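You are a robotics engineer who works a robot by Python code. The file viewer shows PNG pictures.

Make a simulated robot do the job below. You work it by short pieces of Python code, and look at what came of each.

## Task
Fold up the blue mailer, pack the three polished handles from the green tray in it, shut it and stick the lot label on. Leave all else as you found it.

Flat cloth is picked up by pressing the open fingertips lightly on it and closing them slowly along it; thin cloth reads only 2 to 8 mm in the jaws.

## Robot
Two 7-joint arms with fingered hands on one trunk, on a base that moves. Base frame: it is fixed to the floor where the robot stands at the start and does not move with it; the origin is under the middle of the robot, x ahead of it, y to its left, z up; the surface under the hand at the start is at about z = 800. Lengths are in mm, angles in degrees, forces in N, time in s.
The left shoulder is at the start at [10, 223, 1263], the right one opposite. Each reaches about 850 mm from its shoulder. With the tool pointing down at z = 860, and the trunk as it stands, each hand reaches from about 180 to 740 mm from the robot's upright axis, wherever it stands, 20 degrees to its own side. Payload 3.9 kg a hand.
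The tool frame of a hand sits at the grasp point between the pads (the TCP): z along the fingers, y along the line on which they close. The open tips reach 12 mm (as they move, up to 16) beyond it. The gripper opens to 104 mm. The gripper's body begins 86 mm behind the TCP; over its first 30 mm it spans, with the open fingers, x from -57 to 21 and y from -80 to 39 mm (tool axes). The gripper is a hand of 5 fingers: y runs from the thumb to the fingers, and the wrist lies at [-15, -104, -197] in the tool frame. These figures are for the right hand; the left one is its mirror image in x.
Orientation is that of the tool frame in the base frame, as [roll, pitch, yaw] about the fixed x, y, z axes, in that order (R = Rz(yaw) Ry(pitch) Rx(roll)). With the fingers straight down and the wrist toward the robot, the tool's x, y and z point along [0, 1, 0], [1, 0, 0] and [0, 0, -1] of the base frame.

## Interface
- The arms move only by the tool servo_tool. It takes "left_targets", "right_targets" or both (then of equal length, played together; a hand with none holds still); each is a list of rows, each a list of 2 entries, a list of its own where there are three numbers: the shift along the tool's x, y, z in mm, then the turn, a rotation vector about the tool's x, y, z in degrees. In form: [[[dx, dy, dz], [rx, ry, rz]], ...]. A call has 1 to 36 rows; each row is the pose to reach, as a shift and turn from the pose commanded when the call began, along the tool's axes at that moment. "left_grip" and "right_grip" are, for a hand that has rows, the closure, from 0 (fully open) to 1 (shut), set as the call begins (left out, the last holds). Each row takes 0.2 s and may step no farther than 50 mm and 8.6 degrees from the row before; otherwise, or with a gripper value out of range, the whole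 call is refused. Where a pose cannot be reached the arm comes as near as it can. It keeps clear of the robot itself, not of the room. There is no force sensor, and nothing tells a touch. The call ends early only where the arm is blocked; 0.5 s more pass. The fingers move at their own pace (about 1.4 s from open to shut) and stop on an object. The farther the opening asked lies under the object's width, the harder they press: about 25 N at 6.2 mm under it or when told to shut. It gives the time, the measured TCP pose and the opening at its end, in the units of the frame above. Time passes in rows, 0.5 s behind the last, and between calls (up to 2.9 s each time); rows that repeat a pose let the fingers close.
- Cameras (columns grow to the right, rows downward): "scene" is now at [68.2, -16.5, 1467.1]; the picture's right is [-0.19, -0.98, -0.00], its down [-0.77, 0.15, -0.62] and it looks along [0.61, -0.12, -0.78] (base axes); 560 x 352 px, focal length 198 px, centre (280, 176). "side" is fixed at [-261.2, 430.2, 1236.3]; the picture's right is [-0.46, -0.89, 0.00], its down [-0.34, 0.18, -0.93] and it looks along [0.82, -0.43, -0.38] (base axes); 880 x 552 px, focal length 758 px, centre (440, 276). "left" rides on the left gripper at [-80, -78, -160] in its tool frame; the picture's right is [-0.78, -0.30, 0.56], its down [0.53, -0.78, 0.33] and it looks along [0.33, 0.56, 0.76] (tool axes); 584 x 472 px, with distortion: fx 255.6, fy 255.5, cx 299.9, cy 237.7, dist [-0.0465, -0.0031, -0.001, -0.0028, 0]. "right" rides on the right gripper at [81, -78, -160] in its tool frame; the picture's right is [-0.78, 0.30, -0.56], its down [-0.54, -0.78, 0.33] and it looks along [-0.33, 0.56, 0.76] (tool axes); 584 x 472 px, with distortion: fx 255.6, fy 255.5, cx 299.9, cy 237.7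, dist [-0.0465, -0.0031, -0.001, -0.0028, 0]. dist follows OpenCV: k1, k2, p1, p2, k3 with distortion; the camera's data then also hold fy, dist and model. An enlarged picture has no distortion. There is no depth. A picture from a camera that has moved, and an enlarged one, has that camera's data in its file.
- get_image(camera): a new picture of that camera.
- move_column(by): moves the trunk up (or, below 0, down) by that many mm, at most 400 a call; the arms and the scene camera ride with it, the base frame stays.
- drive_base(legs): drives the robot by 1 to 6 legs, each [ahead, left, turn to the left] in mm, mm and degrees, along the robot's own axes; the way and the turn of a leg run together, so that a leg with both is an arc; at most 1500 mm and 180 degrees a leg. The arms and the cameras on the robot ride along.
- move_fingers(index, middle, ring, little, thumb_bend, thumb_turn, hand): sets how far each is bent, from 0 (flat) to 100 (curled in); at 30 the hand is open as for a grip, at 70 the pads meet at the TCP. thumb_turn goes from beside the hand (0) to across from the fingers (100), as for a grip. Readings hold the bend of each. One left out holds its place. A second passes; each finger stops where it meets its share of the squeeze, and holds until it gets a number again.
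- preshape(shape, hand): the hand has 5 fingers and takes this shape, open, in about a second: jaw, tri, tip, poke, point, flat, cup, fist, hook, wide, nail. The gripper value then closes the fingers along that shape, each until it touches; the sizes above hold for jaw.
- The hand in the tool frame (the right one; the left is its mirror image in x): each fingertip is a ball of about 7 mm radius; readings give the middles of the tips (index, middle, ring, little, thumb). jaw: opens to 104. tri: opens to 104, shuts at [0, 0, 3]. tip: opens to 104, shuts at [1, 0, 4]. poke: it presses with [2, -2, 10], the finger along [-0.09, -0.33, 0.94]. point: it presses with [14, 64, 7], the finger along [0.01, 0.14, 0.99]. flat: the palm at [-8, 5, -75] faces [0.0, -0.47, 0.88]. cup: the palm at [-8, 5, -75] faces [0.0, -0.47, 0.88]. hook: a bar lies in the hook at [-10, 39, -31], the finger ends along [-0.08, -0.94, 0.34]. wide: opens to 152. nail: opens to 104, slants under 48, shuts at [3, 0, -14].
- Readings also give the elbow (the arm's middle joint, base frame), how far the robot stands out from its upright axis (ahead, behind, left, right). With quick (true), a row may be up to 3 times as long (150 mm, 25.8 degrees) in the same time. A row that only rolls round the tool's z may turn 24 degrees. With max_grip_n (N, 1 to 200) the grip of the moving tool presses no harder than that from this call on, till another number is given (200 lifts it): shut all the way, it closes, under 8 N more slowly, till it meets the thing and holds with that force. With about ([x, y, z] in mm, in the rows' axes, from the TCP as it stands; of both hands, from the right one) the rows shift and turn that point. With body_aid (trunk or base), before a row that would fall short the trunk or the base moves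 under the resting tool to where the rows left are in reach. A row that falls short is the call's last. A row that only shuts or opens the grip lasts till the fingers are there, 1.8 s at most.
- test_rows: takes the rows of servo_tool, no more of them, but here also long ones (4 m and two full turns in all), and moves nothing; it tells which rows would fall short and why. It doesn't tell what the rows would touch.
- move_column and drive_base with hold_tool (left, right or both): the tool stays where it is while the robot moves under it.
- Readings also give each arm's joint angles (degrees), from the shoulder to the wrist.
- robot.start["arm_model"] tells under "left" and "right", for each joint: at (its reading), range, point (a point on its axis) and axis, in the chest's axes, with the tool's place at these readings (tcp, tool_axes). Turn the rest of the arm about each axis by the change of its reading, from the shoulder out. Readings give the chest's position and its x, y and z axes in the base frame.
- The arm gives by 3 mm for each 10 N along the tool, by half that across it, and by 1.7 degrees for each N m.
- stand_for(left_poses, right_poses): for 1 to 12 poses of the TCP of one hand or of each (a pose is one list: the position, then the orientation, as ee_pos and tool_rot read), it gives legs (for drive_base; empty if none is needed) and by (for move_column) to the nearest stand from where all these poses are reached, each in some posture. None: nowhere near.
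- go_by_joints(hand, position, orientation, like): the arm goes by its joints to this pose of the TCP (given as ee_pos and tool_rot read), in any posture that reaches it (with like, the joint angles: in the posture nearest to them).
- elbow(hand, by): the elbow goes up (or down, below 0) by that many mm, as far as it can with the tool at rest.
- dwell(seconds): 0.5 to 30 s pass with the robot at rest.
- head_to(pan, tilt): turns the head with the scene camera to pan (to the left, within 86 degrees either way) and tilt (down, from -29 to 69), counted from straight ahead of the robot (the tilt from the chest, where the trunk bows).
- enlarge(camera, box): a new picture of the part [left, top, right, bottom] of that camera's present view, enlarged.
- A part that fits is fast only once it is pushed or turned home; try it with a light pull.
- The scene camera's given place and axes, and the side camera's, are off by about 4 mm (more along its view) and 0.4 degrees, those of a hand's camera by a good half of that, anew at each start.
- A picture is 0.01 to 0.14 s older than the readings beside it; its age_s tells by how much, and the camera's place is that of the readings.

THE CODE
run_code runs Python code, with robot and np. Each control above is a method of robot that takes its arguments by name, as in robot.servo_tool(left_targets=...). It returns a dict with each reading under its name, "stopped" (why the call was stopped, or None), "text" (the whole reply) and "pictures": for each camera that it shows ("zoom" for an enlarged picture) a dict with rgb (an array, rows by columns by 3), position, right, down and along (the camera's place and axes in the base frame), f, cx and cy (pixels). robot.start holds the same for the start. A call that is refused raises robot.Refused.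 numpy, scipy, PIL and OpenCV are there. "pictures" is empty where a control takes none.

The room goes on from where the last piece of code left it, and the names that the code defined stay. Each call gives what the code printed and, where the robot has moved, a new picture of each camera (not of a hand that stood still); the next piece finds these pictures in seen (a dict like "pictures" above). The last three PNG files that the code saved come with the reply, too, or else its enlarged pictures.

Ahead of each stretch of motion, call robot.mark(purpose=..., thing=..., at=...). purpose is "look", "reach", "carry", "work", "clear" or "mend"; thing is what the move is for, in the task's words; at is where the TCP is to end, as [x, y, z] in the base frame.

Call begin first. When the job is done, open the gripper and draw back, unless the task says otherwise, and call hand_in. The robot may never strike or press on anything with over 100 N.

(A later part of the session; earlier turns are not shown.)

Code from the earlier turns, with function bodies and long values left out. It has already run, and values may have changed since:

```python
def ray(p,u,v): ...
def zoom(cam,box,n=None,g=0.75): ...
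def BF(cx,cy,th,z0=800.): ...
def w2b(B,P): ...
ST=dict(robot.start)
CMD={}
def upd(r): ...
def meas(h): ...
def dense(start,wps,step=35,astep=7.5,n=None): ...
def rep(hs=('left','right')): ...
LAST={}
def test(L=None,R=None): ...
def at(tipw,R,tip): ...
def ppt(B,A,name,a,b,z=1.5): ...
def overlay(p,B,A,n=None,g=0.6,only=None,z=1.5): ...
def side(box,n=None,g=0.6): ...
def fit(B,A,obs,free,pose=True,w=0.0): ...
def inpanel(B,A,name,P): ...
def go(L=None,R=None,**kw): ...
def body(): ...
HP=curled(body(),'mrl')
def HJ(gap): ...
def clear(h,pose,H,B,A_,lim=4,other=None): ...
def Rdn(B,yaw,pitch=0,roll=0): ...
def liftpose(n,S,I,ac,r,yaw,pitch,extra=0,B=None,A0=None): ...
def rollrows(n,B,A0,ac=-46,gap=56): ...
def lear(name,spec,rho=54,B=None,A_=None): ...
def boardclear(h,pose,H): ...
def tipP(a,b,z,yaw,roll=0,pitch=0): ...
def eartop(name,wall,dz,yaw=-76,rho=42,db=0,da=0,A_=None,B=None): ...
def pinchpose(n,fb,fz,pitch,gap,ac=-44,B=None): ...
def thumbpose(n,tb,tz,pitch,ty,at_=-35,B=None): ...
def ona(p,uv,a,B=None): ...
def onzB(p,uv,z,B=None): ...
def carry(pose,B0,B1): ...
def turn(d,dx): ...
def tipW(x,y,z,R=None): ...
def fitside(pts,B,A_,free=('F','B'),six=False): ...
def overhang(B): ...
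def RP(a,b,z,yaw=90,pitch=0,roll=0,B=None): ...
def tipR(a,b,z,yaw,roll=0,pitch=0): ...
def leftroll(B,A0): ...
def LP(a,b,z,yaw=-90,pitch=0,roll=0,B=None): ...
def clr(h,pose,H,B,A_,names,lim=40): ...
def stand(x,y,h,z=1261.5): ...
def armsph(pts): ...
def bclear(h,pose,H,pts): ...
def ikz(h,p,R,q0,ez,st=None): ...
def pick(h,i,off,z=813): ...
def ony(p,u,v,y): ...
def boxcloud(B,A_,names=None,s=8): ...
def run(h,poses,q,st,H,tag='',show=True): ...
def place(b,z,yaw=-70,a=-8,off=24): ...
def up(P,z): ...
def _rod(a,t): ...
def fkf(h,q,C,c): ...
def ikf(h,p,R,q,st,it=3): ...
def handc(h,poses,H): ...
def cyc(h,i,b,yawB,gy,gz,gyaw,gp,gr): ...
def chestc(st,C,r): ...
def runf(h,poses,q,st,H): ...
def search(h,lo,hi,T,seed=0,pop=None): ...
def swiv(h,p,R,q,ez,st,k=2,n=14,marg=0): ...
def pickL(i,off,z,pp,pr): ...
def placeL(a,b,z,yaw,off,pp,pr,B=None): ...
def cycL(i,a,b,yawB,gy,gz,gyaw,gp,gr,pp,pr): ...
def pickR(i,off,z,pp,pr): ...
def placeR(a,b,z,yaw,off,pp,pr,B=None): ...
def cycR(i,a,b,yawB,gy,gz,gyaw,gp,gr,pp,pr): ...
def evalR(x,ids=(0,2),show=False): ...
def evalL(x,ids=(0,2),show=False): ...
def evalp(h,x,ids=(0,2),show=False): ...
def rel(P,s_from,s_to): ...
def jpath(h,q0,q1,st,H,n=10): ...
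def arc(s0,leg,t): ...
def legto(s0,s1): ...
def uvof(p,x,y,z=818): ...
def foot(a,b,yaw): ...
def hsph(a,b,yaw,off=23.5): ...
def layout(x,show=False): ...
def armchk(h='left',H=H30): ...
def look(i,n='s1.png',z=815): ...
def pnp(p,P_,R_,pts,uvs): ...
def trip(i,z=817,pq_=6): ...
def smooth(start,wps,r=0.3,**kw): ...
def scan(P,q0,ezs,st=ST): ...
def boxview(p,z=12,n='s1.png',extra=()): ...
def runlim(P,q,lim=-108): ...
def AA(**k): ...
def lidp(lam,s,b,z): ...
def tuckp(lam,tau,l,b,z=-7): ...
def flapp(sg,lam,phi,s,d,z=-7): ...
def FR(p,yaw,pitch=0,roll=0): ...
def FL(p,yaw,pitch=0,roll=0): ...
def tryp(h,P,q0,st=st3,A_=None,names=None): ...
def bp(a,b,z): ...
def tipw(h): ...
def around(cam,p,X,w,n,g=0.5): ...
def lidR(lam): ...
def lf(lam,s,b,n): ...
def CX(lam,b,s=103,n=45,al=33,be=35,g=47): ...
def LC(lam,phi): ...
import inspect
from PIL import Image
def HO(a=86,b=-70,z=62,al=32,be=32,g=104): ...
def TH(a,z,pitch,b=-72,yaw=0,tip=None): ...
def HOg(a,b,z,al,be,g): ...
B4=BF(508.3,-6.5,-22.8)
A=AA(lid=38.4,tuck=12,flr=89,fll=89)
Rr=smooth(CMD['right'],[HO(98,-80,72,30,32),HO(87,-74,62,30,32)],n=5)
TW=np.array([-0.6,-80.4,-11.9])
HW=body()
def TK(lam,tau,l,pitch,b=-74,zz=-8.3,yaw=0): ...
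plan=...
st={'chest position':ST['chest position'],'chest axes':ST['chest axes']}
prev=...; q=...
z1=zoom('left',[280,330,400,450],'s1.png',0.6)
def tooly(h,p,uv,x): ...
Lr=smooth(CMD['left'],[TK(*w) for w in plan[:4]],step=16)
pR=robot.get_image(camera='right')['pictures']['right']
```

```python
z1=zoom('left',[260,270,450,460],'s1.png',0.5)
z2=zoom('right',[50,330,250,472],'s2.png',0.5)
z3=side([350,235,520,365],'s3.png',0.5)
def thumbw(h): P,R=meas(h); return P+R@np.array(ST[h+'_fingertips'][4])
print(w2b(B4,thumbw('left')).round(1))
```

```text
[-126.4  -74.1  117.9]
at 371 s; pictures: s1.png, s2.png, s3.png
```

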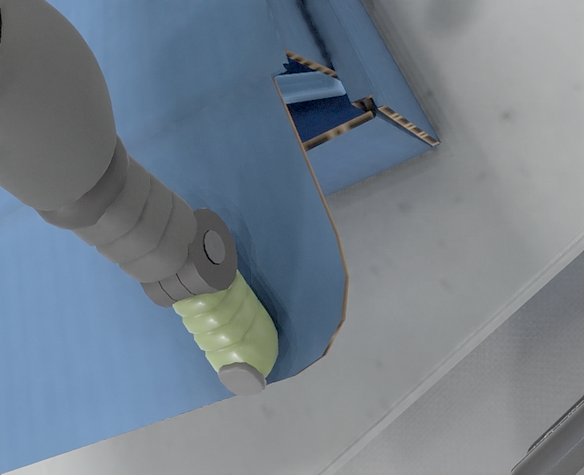

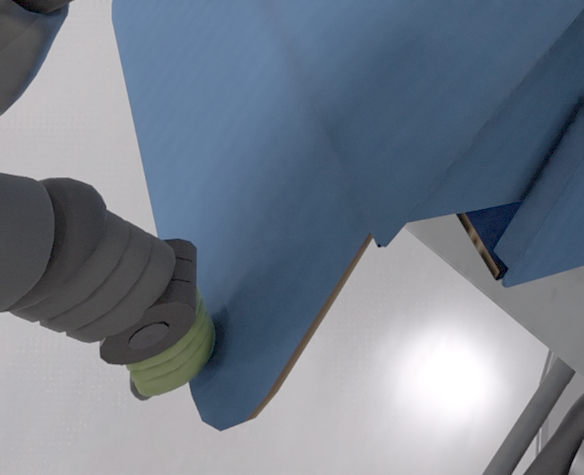

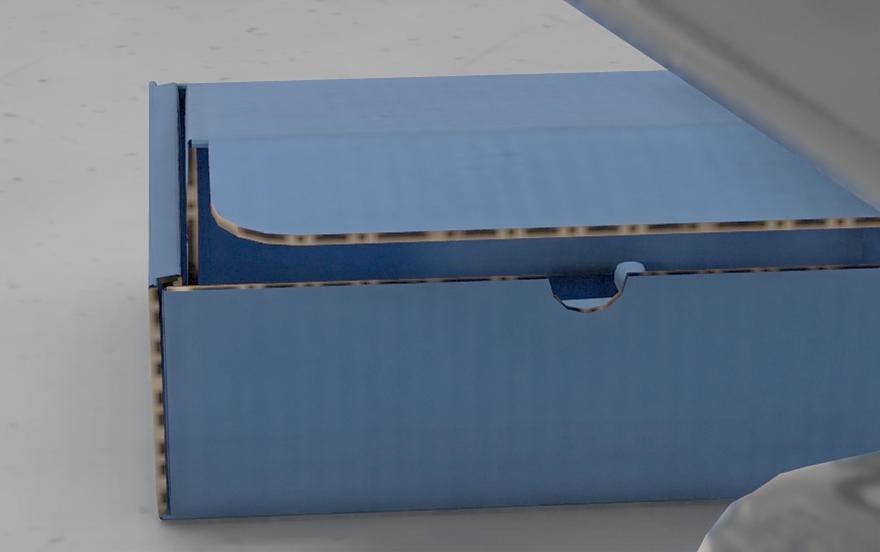

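```python
obs=[(z1,'F',(-148,-114.5,1.5),(373,114)),(z1,'base',(-77.5,-118,0),(439,144)),(z1,'tuck',(297,-102,0),(274,77)),(z1,'tuck',(362,-82,0),(297,376)),(z1,'tuck',(342,-102,0),(347,279)),
(z2,'lid',(297,-107,0),(380,246)),(z2,'tuck',(342,-102,0),(252,418)),(z2,'F',(-148,-114.5,1.5),(499,277)),
(z3,'base',(-77.5,118,0),(163,519)),(z3,'F',(-138,0,1.5),(589,310)),(z3,'F',(-148,114.5,1.5),(166,289)),(z3,'lid',(297,107,1.5),(190,144)),(z3,'tuck',(362,82,1.5),(281,240))]
B5,A5=fit(B4,AA(lid=74,tuck=25),obs,['lid','tuck'])
print('thumb in tuck',(inpanel(B5,A5,'tuck',thumbw('left'))-[297,0,0]).round(1))
```

```text
B [507.3  -5.9] -22.93 {'F': 90.0, 'B': 89.9, 'eBr': 90.0, 'lid': 76.4, 'flr': 89.0, 'eFr': 90.0, 'Sr': 90.0, 'Ir': 180.0, 'Dr': 0.0, 'eBl': 88.9, 'eFl': 88.7, 'tuck': 13.2, 'fll': 89.0, 'Sl': 90.0, 'Il': 180.0, 'Dl': 0.0} res mm [-1.9, 0.6, 0.7, 4.2, -2.0, -0.3, -1.6, 1.3, -3.7, -8.0, 1.5, 3.3, 2.5, 0.4, -0.9, 3.9, -0.6, 2.0, -1.7, -1.3, -0.4, -1.0, -0.6, 1.4, 1.6, 0.1]
thumb in tuck [ 57.  -74.5  -6.2]
at 371 s; pictures: none, as the robot has not moved
```

```python
TW=np.array([1.0,-84.6,-14.7]); HW['tT']=(0,-84.6,-14.7,7); HW['tI']=(0,-68,-33,10)
B4=BF(507.8,-6.2,-22.9); A=AA(lid=76.4,tuck=13)
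pl=[(77,25,55,11),(77,38,53.5,15),(76,52,52,19)]
for w in pl: print(w2b(B4,tuckp(*w[:3],-74,-5.5)).round(1))
Lr=smooth(CMD['left'],[TK(*w,zz=-5.5) for w in pl],n=6)
robot.mark(purpose='work',thing='blue mailer lid tuck',at=Lr[-1][0].round().tolist())
r=go(Lr); rep(['right']); print(w2b(B4,thumbw('left')).round(1))
z1=zoom('left',[260,270,450,460],'s1.png',0.5)
z2=zoom('right',[50,330,250,472],'s2.png',0.5)
z3=side([350,235,520,365],'s3.png',0.5)
```

```text
[-123.9  -74.   103.6]
[-120.3  -74.    91.9]
[-113.7  -74.    84.1]
left pos [449.2 -63.9 898. ] rpy [ 1.612e+02 -1.000e-01  6.690e+01] err [-2.8  0.1  0.3] aerr 0.3 gap 150.5 
   q [73.7, 0.1, -113.6, 100.7, 10.5, -77.4, 104.4] elbow [387.2, 286.3, 1155.3] 
   bend [14.0, 16.0, 13.0, 0.0, 0.0, 100.0] tips [[-6.6, 82.8, -14.5], [11.4, 82.7, -12.9], [28.1, 84.2, -16.7], [46.2, 77.9, -37.8], [-0.2, -84.2, -15.1]]
right pos [ 501.1 -115.1  873.6] rpy [-149.8  -58.2   67.1] err [-0.9  2.2 -0.4] aerr 0.2 gap 97.1 
   q [12.3, 21.6, 2.8, 82.8, 75.1, -74.1, 13.8] elbow [135.0, -252.4, 964.1] 
   bend [31.0, 30.0, 30.0, 30.0, 35.0, 97.0] tips [[6.3, 57.2, 2.0], [-11.4, 58.3, 4.3], [-27.9, 60.1, 0.2], [-43.1, 56.5, -19.3], [-0.7, -59.8, 0.9]]
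[-116.1  -75.8   85.2]
at 373 s; pictures: scene, left, side, s1.png, s2.png, s3.png
```

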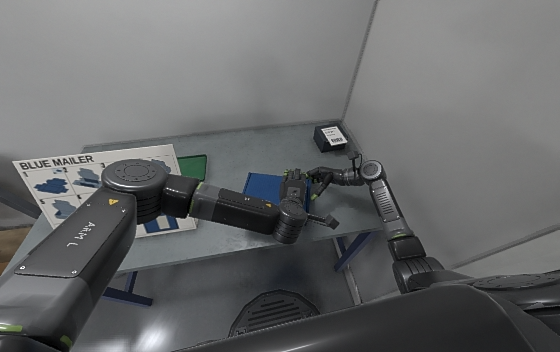

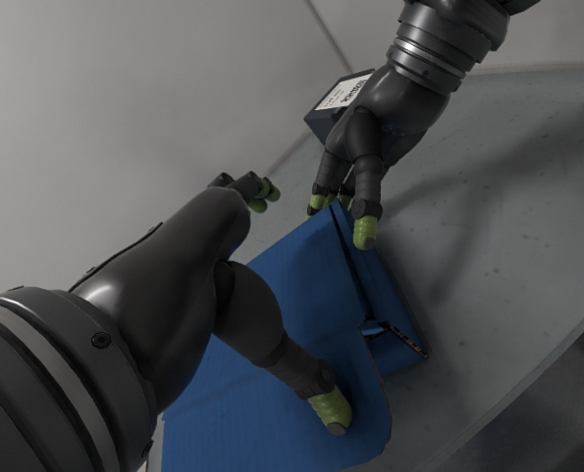

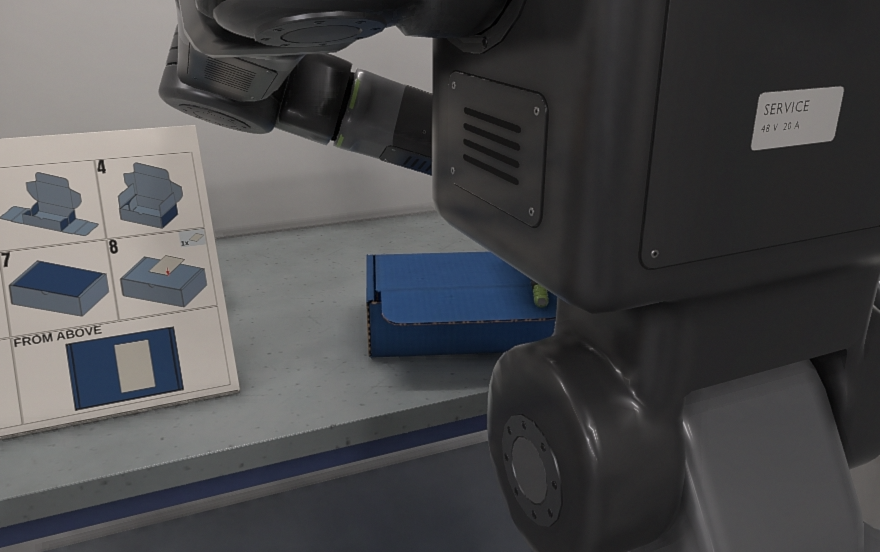

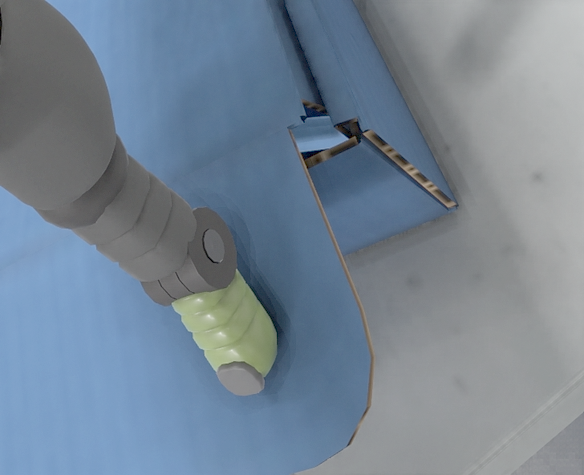

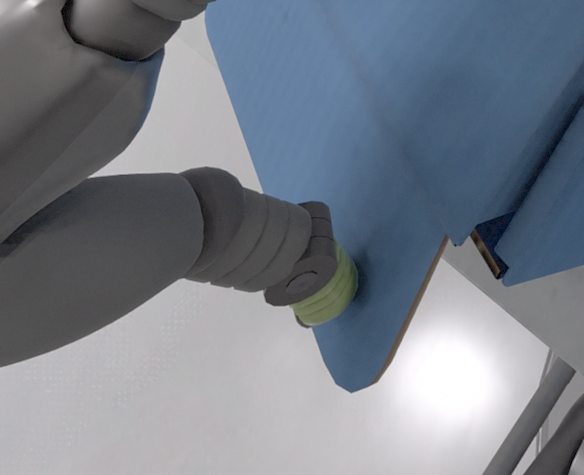

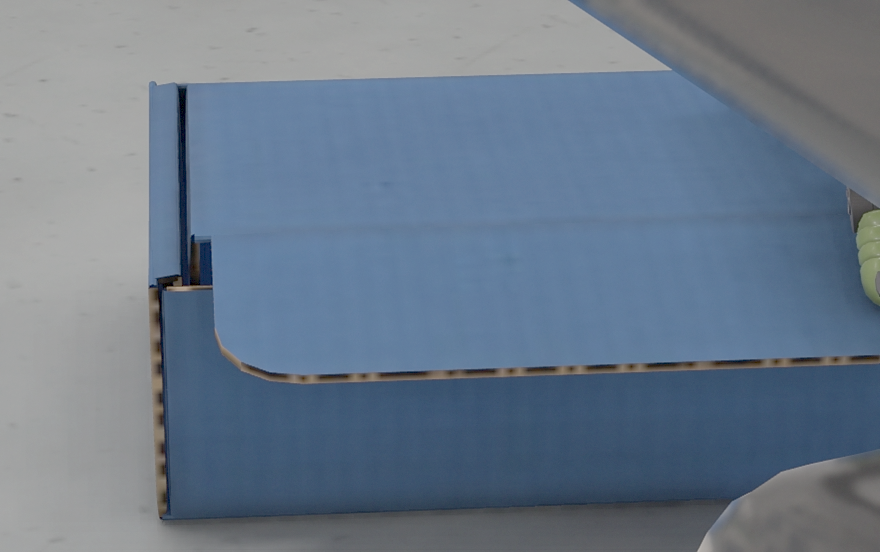

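```python
E=ppt(B4,A,'F',-148,-74,0); print('edge',w2b(B4,E).round(1),w2b(B4,ppt(B4,A,'F',-148,-74,2.4)).round(1))
from scipy.optimize import brentq
def anv(tau):
    return brentq(lambda lam: inpanel(B4,AA(lid=lam,tuck=tau),'tuck',E)[2]-2.4,55,92)
for tau in (14,25,35,45,55,62,68,74,80,85,90,94):
    try:
        lam=anv(tau); print(tau,round(lam,1),'lN',round(inpanel(B4,AA(lid=lam,tuck=tau),'tuck',E)[0]-297,1),'thumb',w2b(B4,tuckp(lam,tau,52,-74,-6)).round(1),'tip',w2b(B4,tuckp(lam,tau,65,-74,1)).round(1))
    except Exception as e: print(tau,e)
def tooly(h,p,uv,x):
    P,R=meas(h); o=R.T@(np.array(p['position'])-P); d=R.T@ray(p,*uv)[1] if isinstance(ray(p,*uv),tuple) else R.T@ray(p,*uv)
    return o+d*(x-o[0])/d[0]
print(tooly('left',z1,(213,245),-9).round(1),tooly('left',z1,(243,350),0).round(1),tooly('left',z1,(241,379),0).round(1))
```

```text
edge [-78.7 -74.   73.7] [-76.3 -74.   73.7]
14 89.4 lN 6.5 thumb [-124.9  -74.    71.4] tip [-135.9  -74.    61.6]
25 88.9 lN 7.0 thumb [-123.2  -74.    63.2] tip [-132.3  -74.    51.5]
35 88.4 lN 7.7 thumb [-120.3  -74.    56.4] tip [-127.3  -74.    43.4]
45 87.7 lN 8.9 thumb [-116.1  -74.    50.7] tip [-120.9  -74.    36.7]
55 86.8 lN 10.8 thumb [-110.8  -74.    46.5] tip [-113.4  -74.    32. ]
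62 85.9 lN 12.8 thumb [-106.6  -74.    45. ] tip [-107.7  -74.    30.3]
68 84.8 lN 15.4 thumb [-102.9  -74.    45.1] tip [-102.6  -74.    30.3]
74 83.2 lN 19.4 thumb [-99.1 -74.   46.9] tip [-97.7 -74.   32.2]
80 80.8 lN 25.5 thumb [-95.4 -74.   51.4] tip [-93.1 -74.   36.8]
85 77.8 lN 33.2 thumb [-92.3 -74.   58.3] tip [-89.5 -74.   43.8]
90 73.5 lN 44.3 thumb [-88.9 -74.   68.8] tip [-85.9 -74.   54.3]
94 69.0 lN 55.9 thumb [-85.5 -74.   79.9] tip [-82.7 -74.   65.5]
[ -9.  -64.1 -29.6] [  0.  -84.2 -15.1] [  0.  -88.6 -19.9]
at 373 s; pictures: none, as the robot has not moved
```

```python
HW['tI']=(0,-64,-29.6,10); HW['tM']=(0,-45,-55,13)
pl=[(89,16,51,20),(88.6,30,52.5,23),(87.7,47,53.5,26)]
for w in pl: print(w2b(B4,tuckp(*w[:3],-73,-5)).round(1),clear('left',TK(*w,b=-73,zz=-5),HW,B4,AA(lid=w[0],tuck=w[1]),8,other=('right',CMD['right'],HJ(104))))
Lr=smooth(CMD['left'],[TK(*w,b=-73,zz=-5) for w in pl],n=7)
print(runf('left',Lr,ST['left_joint angles'],st,HW))
robot.mark(purpose='work',thing='blue mailer lid tuck',at=Lr[-1][0].round().tolist())
r=go(Lr); rep(['right']); print(w2b(B4,thumbw('left')).round(1))
z1=zoom('left',[260,270,450,460],'s1.png',0.5)
z2=zoom('right',[50,330,250,472],'s2.png',0.5)
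z3=side([350,235,570,385],'s3.png',0.5)
```

```text
[-123.5  -73.    70.4] [(-2, 'tT', 'tuck')]
[-121.9  -73.    58.8] [(-2, 'tT', 'tuck'), (8, 'tI', 'tuck')]
[-115.4  -73.    47.5] [(-2, 'tT', 'tuck'), (3, 'tI', 'tuck')]
(array([  68.95463514,   -0.65799563, -118.92789284,   97.79919731,
         -2.20556925,  -79.11933819,  110.70454567]), {'err': np.float64(6.82781976682297e-05), 'ab': np.float64(165.4986532089942), 'al': np.float64(141.05546458873744), 'ch': np.float64(82.77722381561435), 'jm': np.float64(22.342004365235805), 'dq': np.float64(2.070068284768192), 'w': np.float64(77.30832350425523), 'elb': array([ 376.,  283., 1131.])})
left pos [445.6 -60.5 873.5] rpy [155.   -0.2  66.9] err [-3.1  1.1  2.2] aerr 1.0 gap 150.5 
   q [67.1, 0.7, -116.0, 98.9, -2.5, -79.3, 107.0] elbow [374.0, 290.2, 1123.1] 
   bend [14.0, 16.0, 13.0, 0.0, 0.0, 100.0] tips [[-6.6, 82.8, -14.5], [11.4, 82.7, -12.9], [28.1, 84.2, -16.7], [46.2, 77.9, -37.8], [-0.2, -84.1, -16.6]]
right pos [ 500.7 -115.1  873.7] rpy [-150.   -58.2   67.2] err [-1.3  2.2 -0.3] aerr 0.2 gap 97.1 
   q [12.3, 21.6, 2.8, 82.6, 75.1, -74.0, 13.7] elbow [134.4, -252.3, 966.1] 
   bend [31.0, 30.0, 30.0, 30.0, 35.0, 97.0] tips [[6.3, 57.2, 2.0], [-11.4, 58.3, 4.3], [-27.9, 60.1, 0.2], [-43.1, 56.5, -19.3], [-0.7, -59.8, 0.9]]
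[-119.4  -74.1   53. ]
at 375 s; pictures: scene, left, side, s1.png, s2.png, s3.png
```

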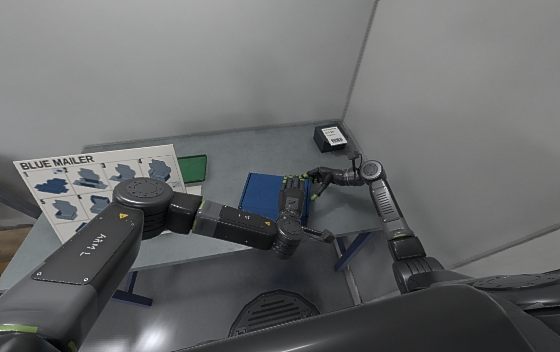

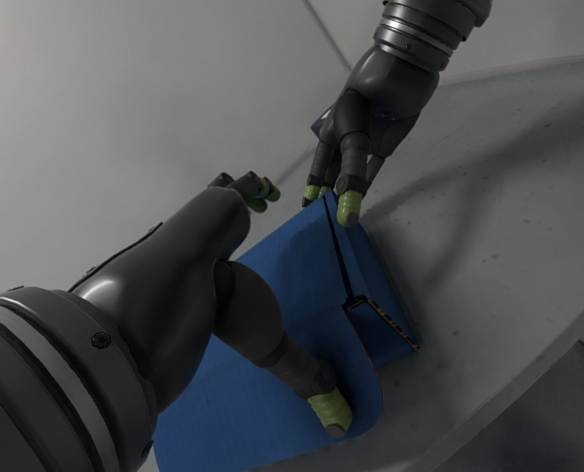

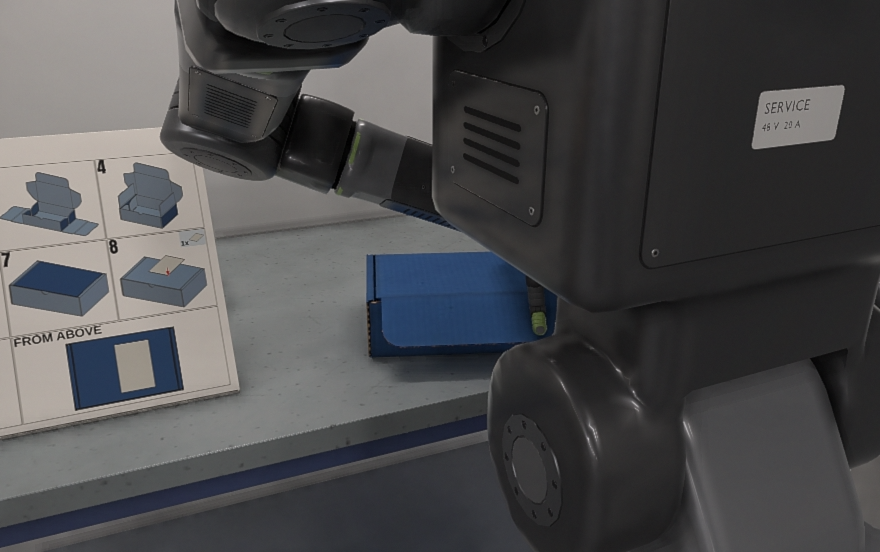

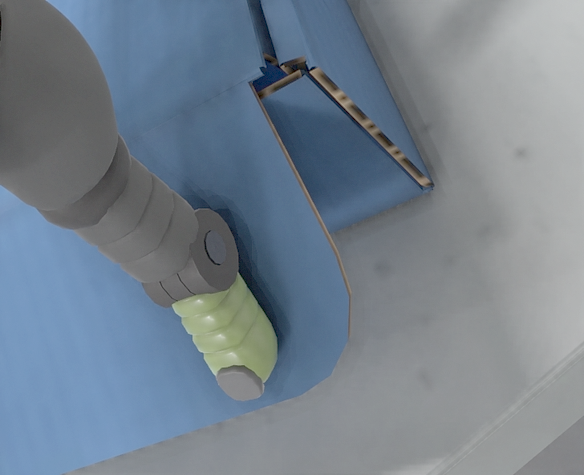

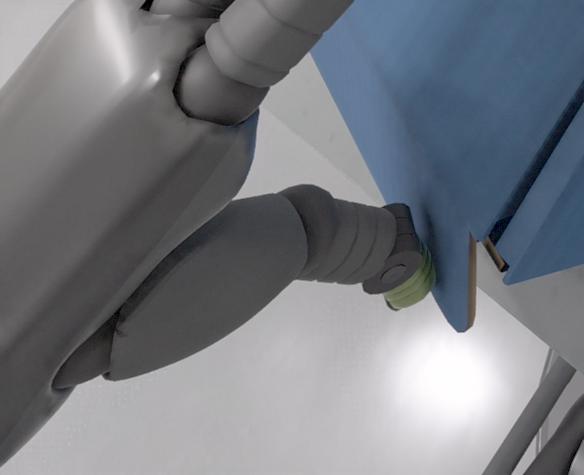

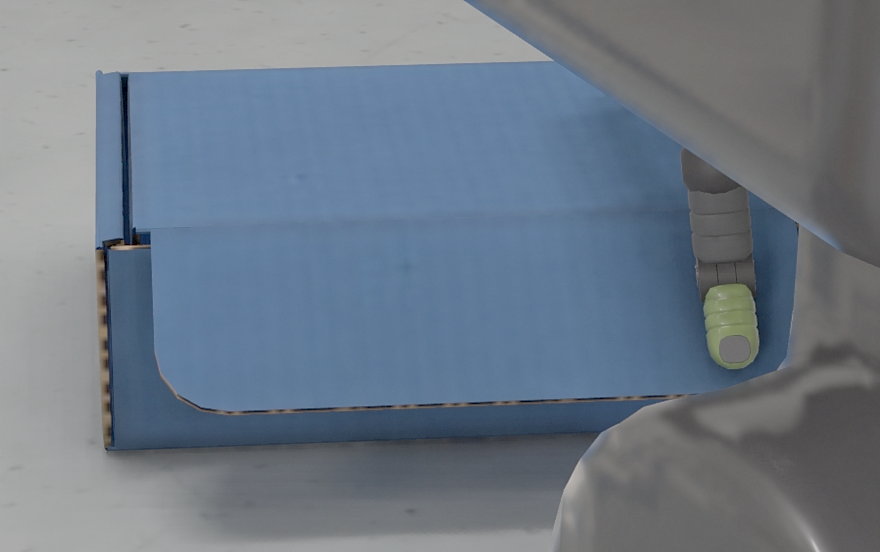

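```python
robot.mark(purpose='work',thing='blue mailer lid tuck',at=meas('left')[0].round().tolist())
r=upd(robot.move_fingers(thumb_bend=24,hand='left')); print(r['stopped']); rep(); print(w2b(B4,thumbw('left')).round(1))
z1=zoom('left',[260,250,450,440],'s1.png',0.5)
z2=zoom('right',[50,330,250,472],'s2.png',0.5)
z3=side([350,235,570,385],'s3.png',0.5)
```

```text
None
left pos [444.2 -61.6 872.5] rpy [154.7  -0.2  67.2] err [-4.5 -0.   1.2] aerr 0.7 gap 147.6 
   q [66.7, 0.4, -116.2, 98.8, -3.0, -79.9, 107.3] elbow [373.6, 289.0, 1118.4] 
   bend [14.0, 16.0, 13.0, 0.0, 6.0, 100.0] tips [[-6.6, 82.8, -14.5], [11.4, 82.7, -12.9], [28.1, 84.2, -16.7], [46.2, 77.9, -37.8], [17.6, -78.0, -11.7]]
right pos [ 503.5 -116.9  873.6] rpy [-150.1  -58.2   67. ] err [ 1.5  0.4 -0.4] aerr 0.4 gap 97.1 
   q [12.3, 21.6, 2.8, 82.7, 74.9, -73.8, 13.8] elbow [134.3, -252.1, 966.8] 
   bend [30.0, 30.0, 30.0, 30.0, 35.0, 97.0] tips [[6.4, 58.0, 2.9], [-10.8, 59.4, 3.7], [-27.9, 60.1, 0.2], [-43.1, 56.5, -19.3], [-0.7, -59.8, 0.9]]
[-112.6  -58.2   49.8]
at 377 s; pictures: scene, left, side, s1.png, s2.png, s3.png
```

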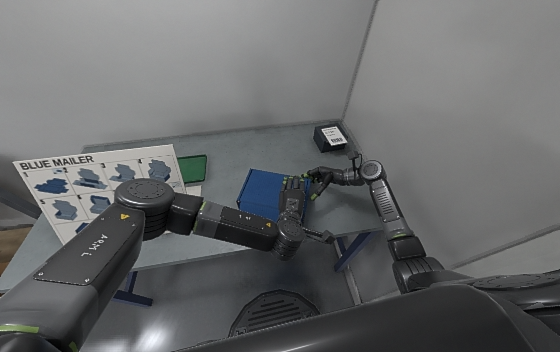

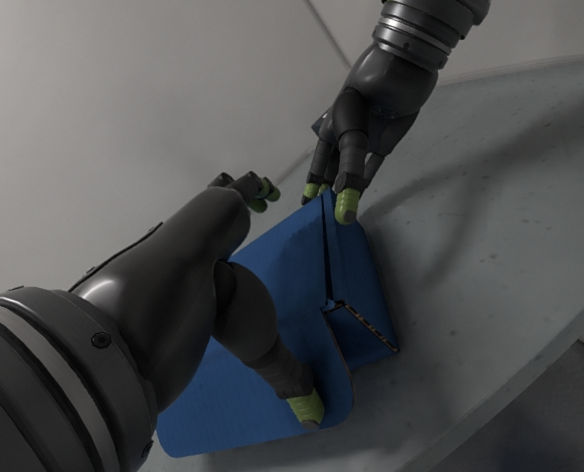

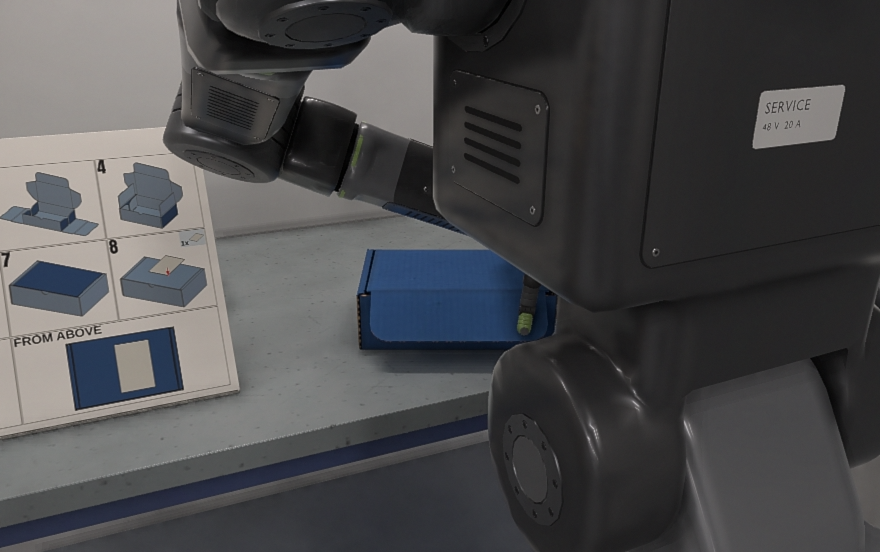

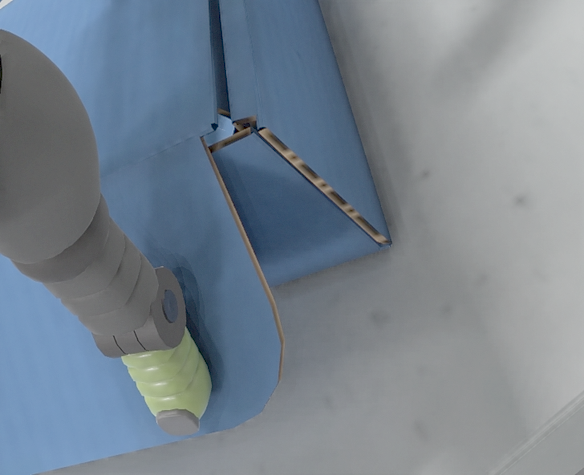

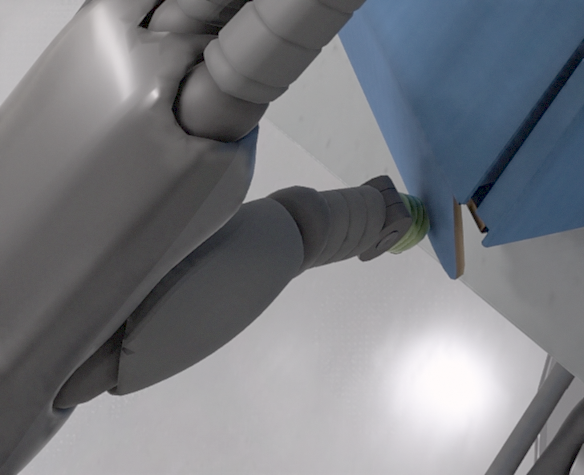

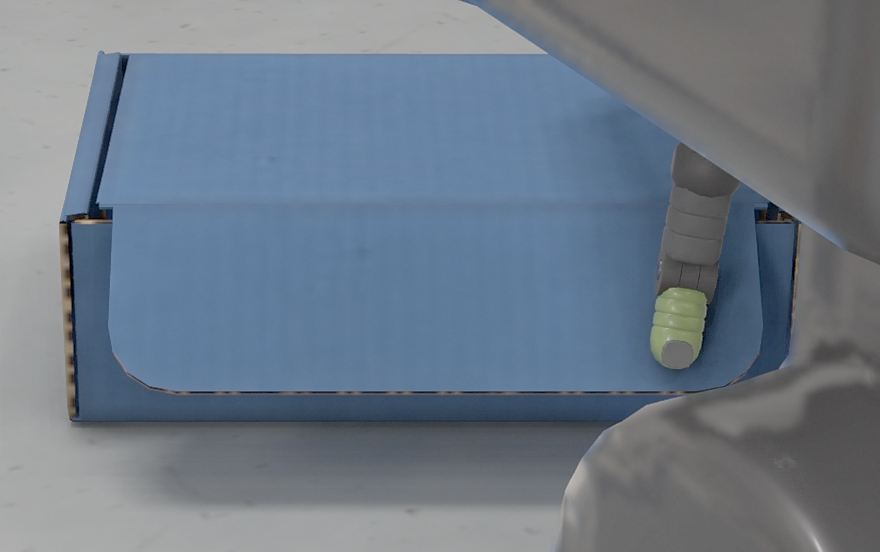

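```python
obs=[(z1,'F',(-148,-114.5,1.5),(252,131)),(z1,'base',(-77.5,-118,0),(390,244)),(z1,'tuck',(297,-102,0),(201,138)),(z1,'tuck',(362,-82,0),(237,428)),(z1,'tuck',(342,-102,0),(281,343)),
(z2,'F',(-148,-114.5,1.5),(482,231)),
(z3,'base',(-77.5,118,0),(70,421)),(z3,'F',(-148,114.5,1.5),(74,222)),(z3,'F',(-148,-114.5,1.5),(796,221)),(z3,'lid',(297,107,1.5),(100,207)),(z3,'lid',(297,-107,1.5),(767,208)),(z3,'lid',(148,107,0),(129,55)),(z3,'tuck',(362,82,1.5),(180,393))]
B5,A5=fit(B4,AA(lid=87,tuck=45),obs,['lid','tuck'])
print('thumb in tuck',(inpanel(B5,A5,'tuck',thumbw('left'))-[297,0,0]).round(1))
P,R=meas('right'); print([w2b(B5,P+R@np.array(t)).round(1) for t in ST['right_fingertips']])
print(LAST['r']['text'][:100]); print(r['text'])
```

```text
B [520.4  -4.9] -26.98 {'F': 90.0, 'B': 89.9, 'eBr': 90.0, 'lid': 90.2, 'flr': 89.0, 'eFr': 90.0, 'Sr': 90.0, 'Ir': 180.0, 'Dr': 0.0, 'eBl': 88.9, 'eFl': 88.7, 'tuck': 34.0, 'fll': 89.0, 'Sl': 90.0, 'Il': 180.0, 'Dl': 0.0} res mm [-1.5, -0.8, 0.3, 1.3, 0.4, -1.5, -0.5, 1.3, -2.2, -7.2, -0.1, 5.3, 0.8, 2.2, 0.1, 0.2, -2.0, -0.1, -0.3, 2.7, -0.9, 1.9, 0.8, -2.1, -3.0, 0.5]
thumb in tuck [ 51.7 -73.   -4.3]
[array([ 82.3, -74.1,  62.5]), array([ 83.7, -81.9,  47.1]), array([ 86.8, -93. ,  34. ]), array([  95.1, -116.3,   30.9]), array([ -14.7, -136.1,   88.3])]
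clock: 374.8
left_ee_pos: [445.6, -60.5, 873.5]
left_tool_rot: [155.0, -0.2, 66.9]
left_finger_gap: 
clock: 376.7
left_ee_pos: [444.2, -61.6, 872.5]
left_tool_rot: [154.7, -0.2, 67.2]
left_finger_gap: 147.6
left_shape: fingers
left_bend: [14.0, 16.0, 13.0, 0.0, 6.0, 100.0]
left_fingertips: [[-6.6, 82.8, -14.5], [11.4, 82.7, -12.9], [28.1, 84.2, -16.7], [46.2, 77.9, -37.8], [17.6, -78.0, -11.7]]
left_joint angles: [66.7, 0.4, -116.2, 98.8, -3.0, -79.9, 107.3]
left_elbow: [373.6, 289.0, 1118.4]
right_ee_pos: [503.5, -116.9, 873.6]
right_tool_rot: [-150.1, -58.2, 67.0]
right_finger_gap: 97.1
right_shape: jaw
right_bend: [30.0, 30.0, 30.0, 30.0, 35.0, 97.0]
right_fingertips: [[6.4, 58.0, 2.9], [-10.8, 59.4, 3.7], [-27.9, 60.1, 0.2], [-43.1, 56.5, -19.3], [-0.7, -59.8, 0.9]]
right_joint angles: [12.3, 21.6, 2.8, 82.7, 74.9, -73.8, 13.8]
right_elbow: [134.3, -252.1, 966.8]
trunk travel left (down, up): [-372.0, 19.0]
robot x, y, heading: [54.4, 97.6, -2.6]
stands out: [538.0, 317.0, 284.0, 442.0]
chest position: [26.8, 95.8, 1257.4]
chest axes: [[0.999, -0.0455, -0.0027], [0.0455, 0.999, 0.0018], [0.0026, -0.0019, 1.0]]
head pan, tilt: [-11.2, 51.2]
at 377 s; pictures: none, as the robot has not moved
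```

```python
B4=BF(519.3,-4.7,-27.0); A=AA(lid=89,tuck=36)
plan=[(88.4,36,52,28,3),(87.7,46,53,32,2),(86.6,57,53,37,1),(84.8,68,53,42,0),(80,80,53,46,-2),(73,90,52,48,-4),(66,98,51,50,-5),(61,106,50,53,-5),(68,101,50,54,-5)]
q=ST['left_joint angles']; st={'chest position':ST['chest position'],'chest axes':ST['chest axes']}; prev=CMD['left']
for w in plan:
    P=TK(*w[:4],b=-77,zz=-6,yaw=w[4]); q,d=runf('left',dense(prev,[P],step=15),q,st,HW); prev=P
    print(w,w2b(B4,tuckp(*w[:3],-77,-6)).round(),q.round(),'ch',round(d['ch']),'jm',round(d['jm']),'err',round(d['err'],1),d['elb'],clear('left',P,HW,B4,AA(lid=w[0],tuck=w[1]),6,other=('right',CMD['right'],HJ(104))))
test(dense(CMD['left'],[TK(*w[:4],b=-77,zz=-6,yaw=w[4]) for w in plan],step=15))
```

```text
(88.4, 36, 52, 28, 3) [-120.  -77.   56.] [  68.    3. -117.  101.   -6.  -79.  108.] ch 85 jm 26 err 0.0 [ 375.  301. 1126.] [(-1, 'tT', 'tuck')]
(87.7, 46, 53, 32, 2) [-116.  -77.   49.] [  67.    2. -119.  100.  -12.  -80.  111.] ch 85 jm 25 err 0.0 [ 372.  301. 1120.] [(-1, 'tT', 'tuck')]
(86.6, 57, 53, 37, 1) [-110.  -77.   45.] [  66.    2. -121.   99.  -18.  -81.  113.] ch 89 jm 25 err 0.0 [ 369.  300. 1114.] [(-1, 'tT', 'tuck'), (4, 'tI', 'tuck')]
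(84.8, 68, 53, 42, 0) [-103.  -77.   44.] [  65.    2. -123.   98.  -24.  -82.  115.] ch 94 jm 24 err 0.0 [ 367.  299. 1110.] [(-1, 'tT', 'tuck'), (3, 'tI', 'tuck')]
(80, 80, 53, 46, -2) [-96. -77.  53.] [  66.    2. -124.   98.  -28.  -82.  117.] ch 96 jm 23 err 0.0 [ 370.  301. 1114.] [(-1, 'tT', 'tuck'), (1, 'tI', 'tuck'), (4, 'tI', 'F')]
(73, 90, 52, 48, -4) [-89. -77.  70.] [  68.    3. -124.  100.  -30.  -81.  117.] ch 94 jm 23 err 0.0 [ 375.  304. 1126.] [(-1, 'tT', 'tuck'), (1, 'tI', 'tuck'), (3, 'tT', 'F')]
(66, 98, 51, 50, -5) [-81. -77.  88.] [  70.    3. -123.  101.  -30.  -81.  117.] ch 92 jm 24 err 0.0 [ 379.  306. 1136.] [(-1, 'tT', 'tuck'), (1, 'tI', 'tuck')]
(61, 106, 50, 53, -5) [-73. -77.  99.] [  71.    3. -123.  101.  -33.  -82.  117.] ch 93 jm 24 err 0.0 [ 381.  306. 1139.] [(-1, 'tT', 'tuck'), (1, 'tI', 'tuck')]
(68, 101, 50, 54, -5) [-79. -77.  82.] [  68.    3. -125.   99.  -36.  -83.  119.] ch 95 jm 22 err 0.0 [ 376.  305. 1127.] [(-1, 'tT', 'tuck'), (1, 'tI', 'tuck'), (2, 'tT', 'F')]
every row is in reach
left fingertips at the last pose, as now bent (base frame): [[492.0, -95.0, 1017.0], [502.0, -82.0, 1017.0], [509.0, -66.0, 1020.0], [501.0, -40.0, 1028.0], [433.0, -23.0, 888.0]]
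at 379 s; pictures: scene, left, side
```

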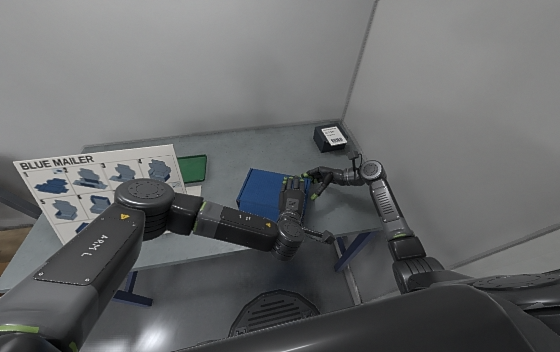

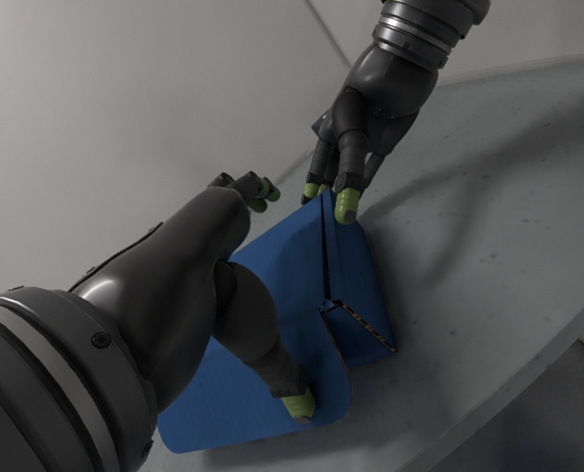

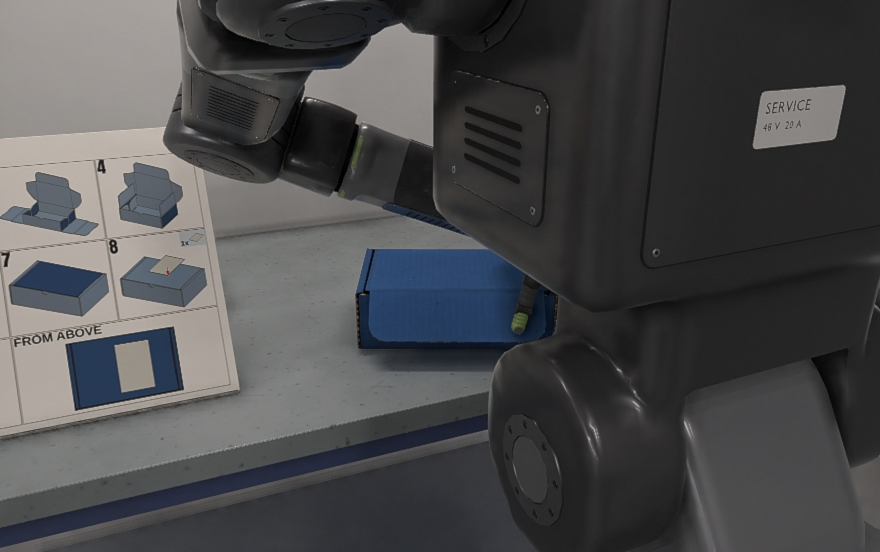

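```python
B4=BF(520.8,-3.8,-27.6)
pl=[(88.4,34,52,28,4,-6),(88.2,38,52,30,3.5,-5),(87.7,47,53,33,3,-2.5),(86.6,58,53,38,2,-1)]
Lr=dense(CMD['left'],[TK(*w[:4],b=-78,zz=w[5],yaw=w[4]) for w in pl],n=7)
robot.mark(purpose='work',thing='blue mailer lid tuck',at=Lr[-1][0].round().tolist())
r=go(Lr,lg=0.0); rep(['right']); print(ST['left_shape'],w2b(B4,thumbw('left')).round(1),w2b(B4,Lr[-1][0]+Lr[-1][1]@TW).round(1))
z1=zoom('left',[260,250,450,440],'s1.png',0.5)
z2=zoom('right',[50,330,250,472],'s2.png',0.5)
z3=side([350,235,570,385],'s3.png',0.5)
```

```text
left pos [453.1 -59.3 883. ] rpy [142.8   0.3  64.2] err [-5.9 -1.6  1. ] aerr 0.9 gap 151.0 
   q [60.1, 4.9, -115.2, 98.5, -23.0, -78.9, 107.5] elbow [357.3, 315.3, 1089.2] 
   bend [14.0, 16.0, 13.0, 0.0, 0.0, 100.0] tips [[-6.6, 82.8, -14.5], [11.5, 83.9, -12.6], [28.1, 84.2, -16.7], [46.2, 77.9, -37.8], [-4.2, -84.9, -16.9]]
right pos [ 503.8 -116.9  873.9] rpy [-150.3  -58.2   67.2] err [ 1.8  0.4 -0.1] aerr 0.4 gap 96.8 
   q [12.3, 21.5, 2.8, 82.4, 75.0, -73.7, 13.5] elbow [131.2, -251.2, 965.0] 
   bend [30.0, 30.0, 30.0, 30.0, 35.0, 97.0] tips [[6.4, 58.0, 2.9], [-10.8, 59.5, 3.9], [-27.9, 60.1, 0.2], [-43.1, 56.5, -19.3], [-0.7, -59.8, 0.9]]
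wide [-111.9  -87.4   45.2] [-105.5  -78.    41.5]
at 382 s; pictures: scene, left, side, s1.png, s2.png, s3.png
```

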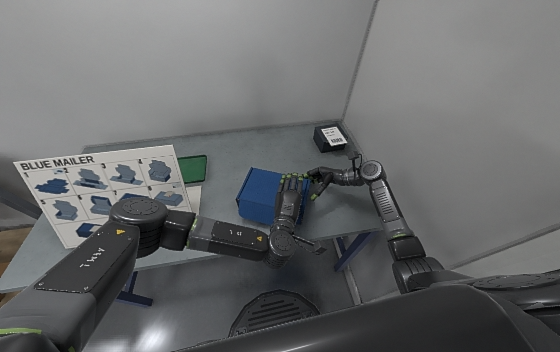

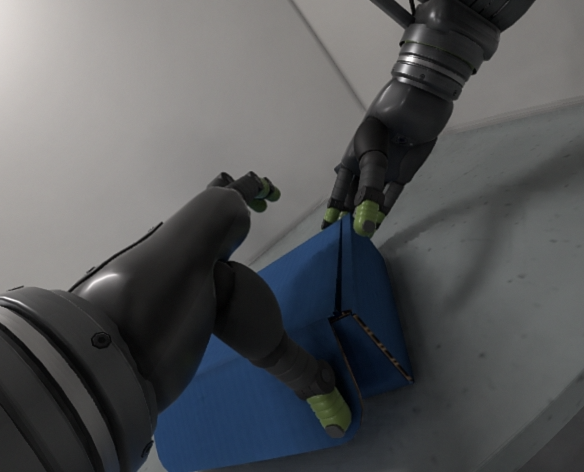

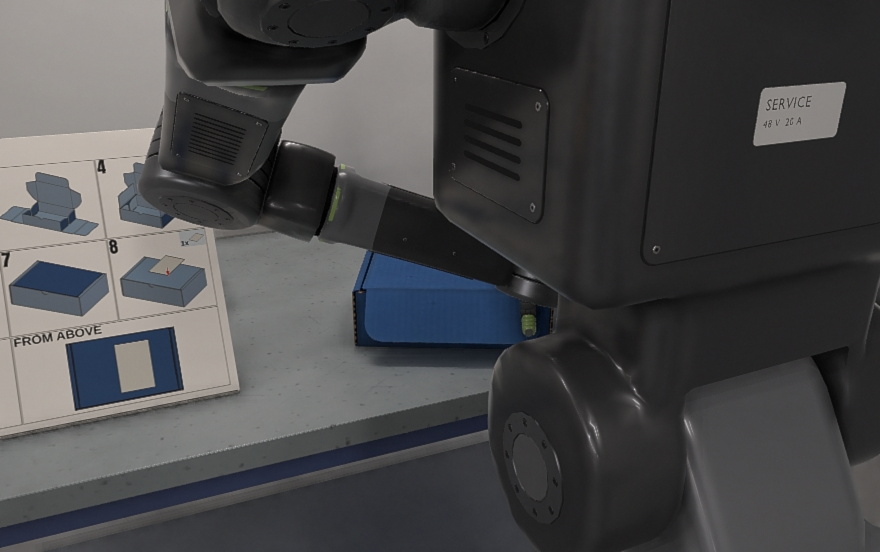

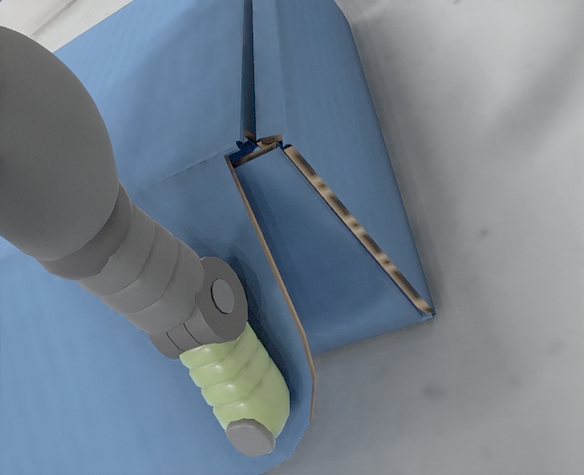

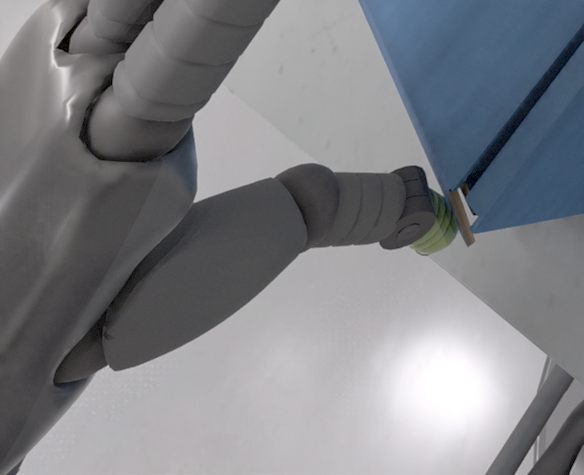

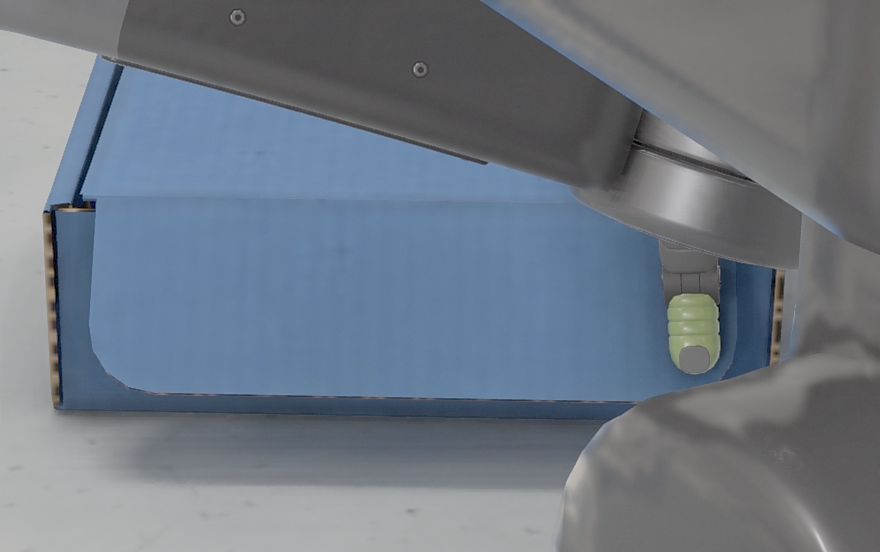

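```python
obs=[(z1,'F',(-148,-114.5,1.5),(277,144)),(z1,'base',(-77.5,-118,0),(433,316)),(z1,'tuck',(297,-102,0),(225,157)),(z1,'tuck',(342,-102,0),(313,374)),(z1,'Sr',(-77.5,-189,0),(291,146)),
(z3,'base',(-77.5,118,0),(55,409)),(z3,'F',(-148,114.5,1.5),(56,209)),(z3,'Sl',(-77.5,189,0),(44,213)),(z3,'lid',(297,107,1.5),(81,198)),(z3,'tuck',(362,82,1.5),(158,393)),(z3,'tuck',(342,102,0),(90,330)),(z3,'tuck',(342,-102,0),(736,338))]
B5,A5=fit(B4,AA(lid=87,tuck=55),obs,['lid','tuck','F'])
print('thumb in tuck',(inpanel(B5,A5,'tuck',thumbw('left'))-[297,0,0]).round(1),w2b(B5,thumbw('left')).round(1))
P,R=meas('right'); print([w2b(B5,P+R@np.array(t)).round(1) for t in ST['right_fingertips']])
pL=robot.get_image(camera='left')['pictures']['left']; pR=robot.get_image(camera='right')['pictures']['right']
overlay(pL,B5,A5,'l.png',only=['lid','tuck','Sr','F']); overlay(pR,B5,A5,'r.png',only=['lid','tuck','Sr','B'])
z4=zoom('right',[270,190,380,280],'s1.png',0.5)
```

```text
B [524.9  -6.1] -29.73 {'F': 90.9, 'B': 89.9, 'eBr': 90.0, 'lid': 90.5, 'flr': 89.0, 'eFr': 90.0, 'Sr': 90.0, 'Ir': 180.0, 'Dr': 0.0, 'eBl': 88.9, 'eFl': 88.7, 'tuck': 39.9, 'fll': 89.0, 'Sl': 90.0, 'Il': 180.0, 'Dl': 0.0} res mm [-2.3, 0.6, -0.2, 2.6, 0.0, 0.2, -4.4, -3.7, -0.3, -0.8, 2.1, 1.4, 2.4, -0.1, 0.4, -0.5, 2.3, 2.5, -2.1, 0.4, 0.7, 0.8, 1.0, 2.0]
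thumb in tuck [ 49.  -91.6  -3.4] [-113.3  -91.6   45.2]
[array([ 81.6, -71.1,  62.9]), array([ 83.3, -78.6,  47.4]), array([ 87.1, -89.7,  34.4]), array([  96.4, -112.7,   31.4]), array([ -12.4, -137.7,   88.5])]
at 385 s; pictures: l.png, r.png, s1.png
```

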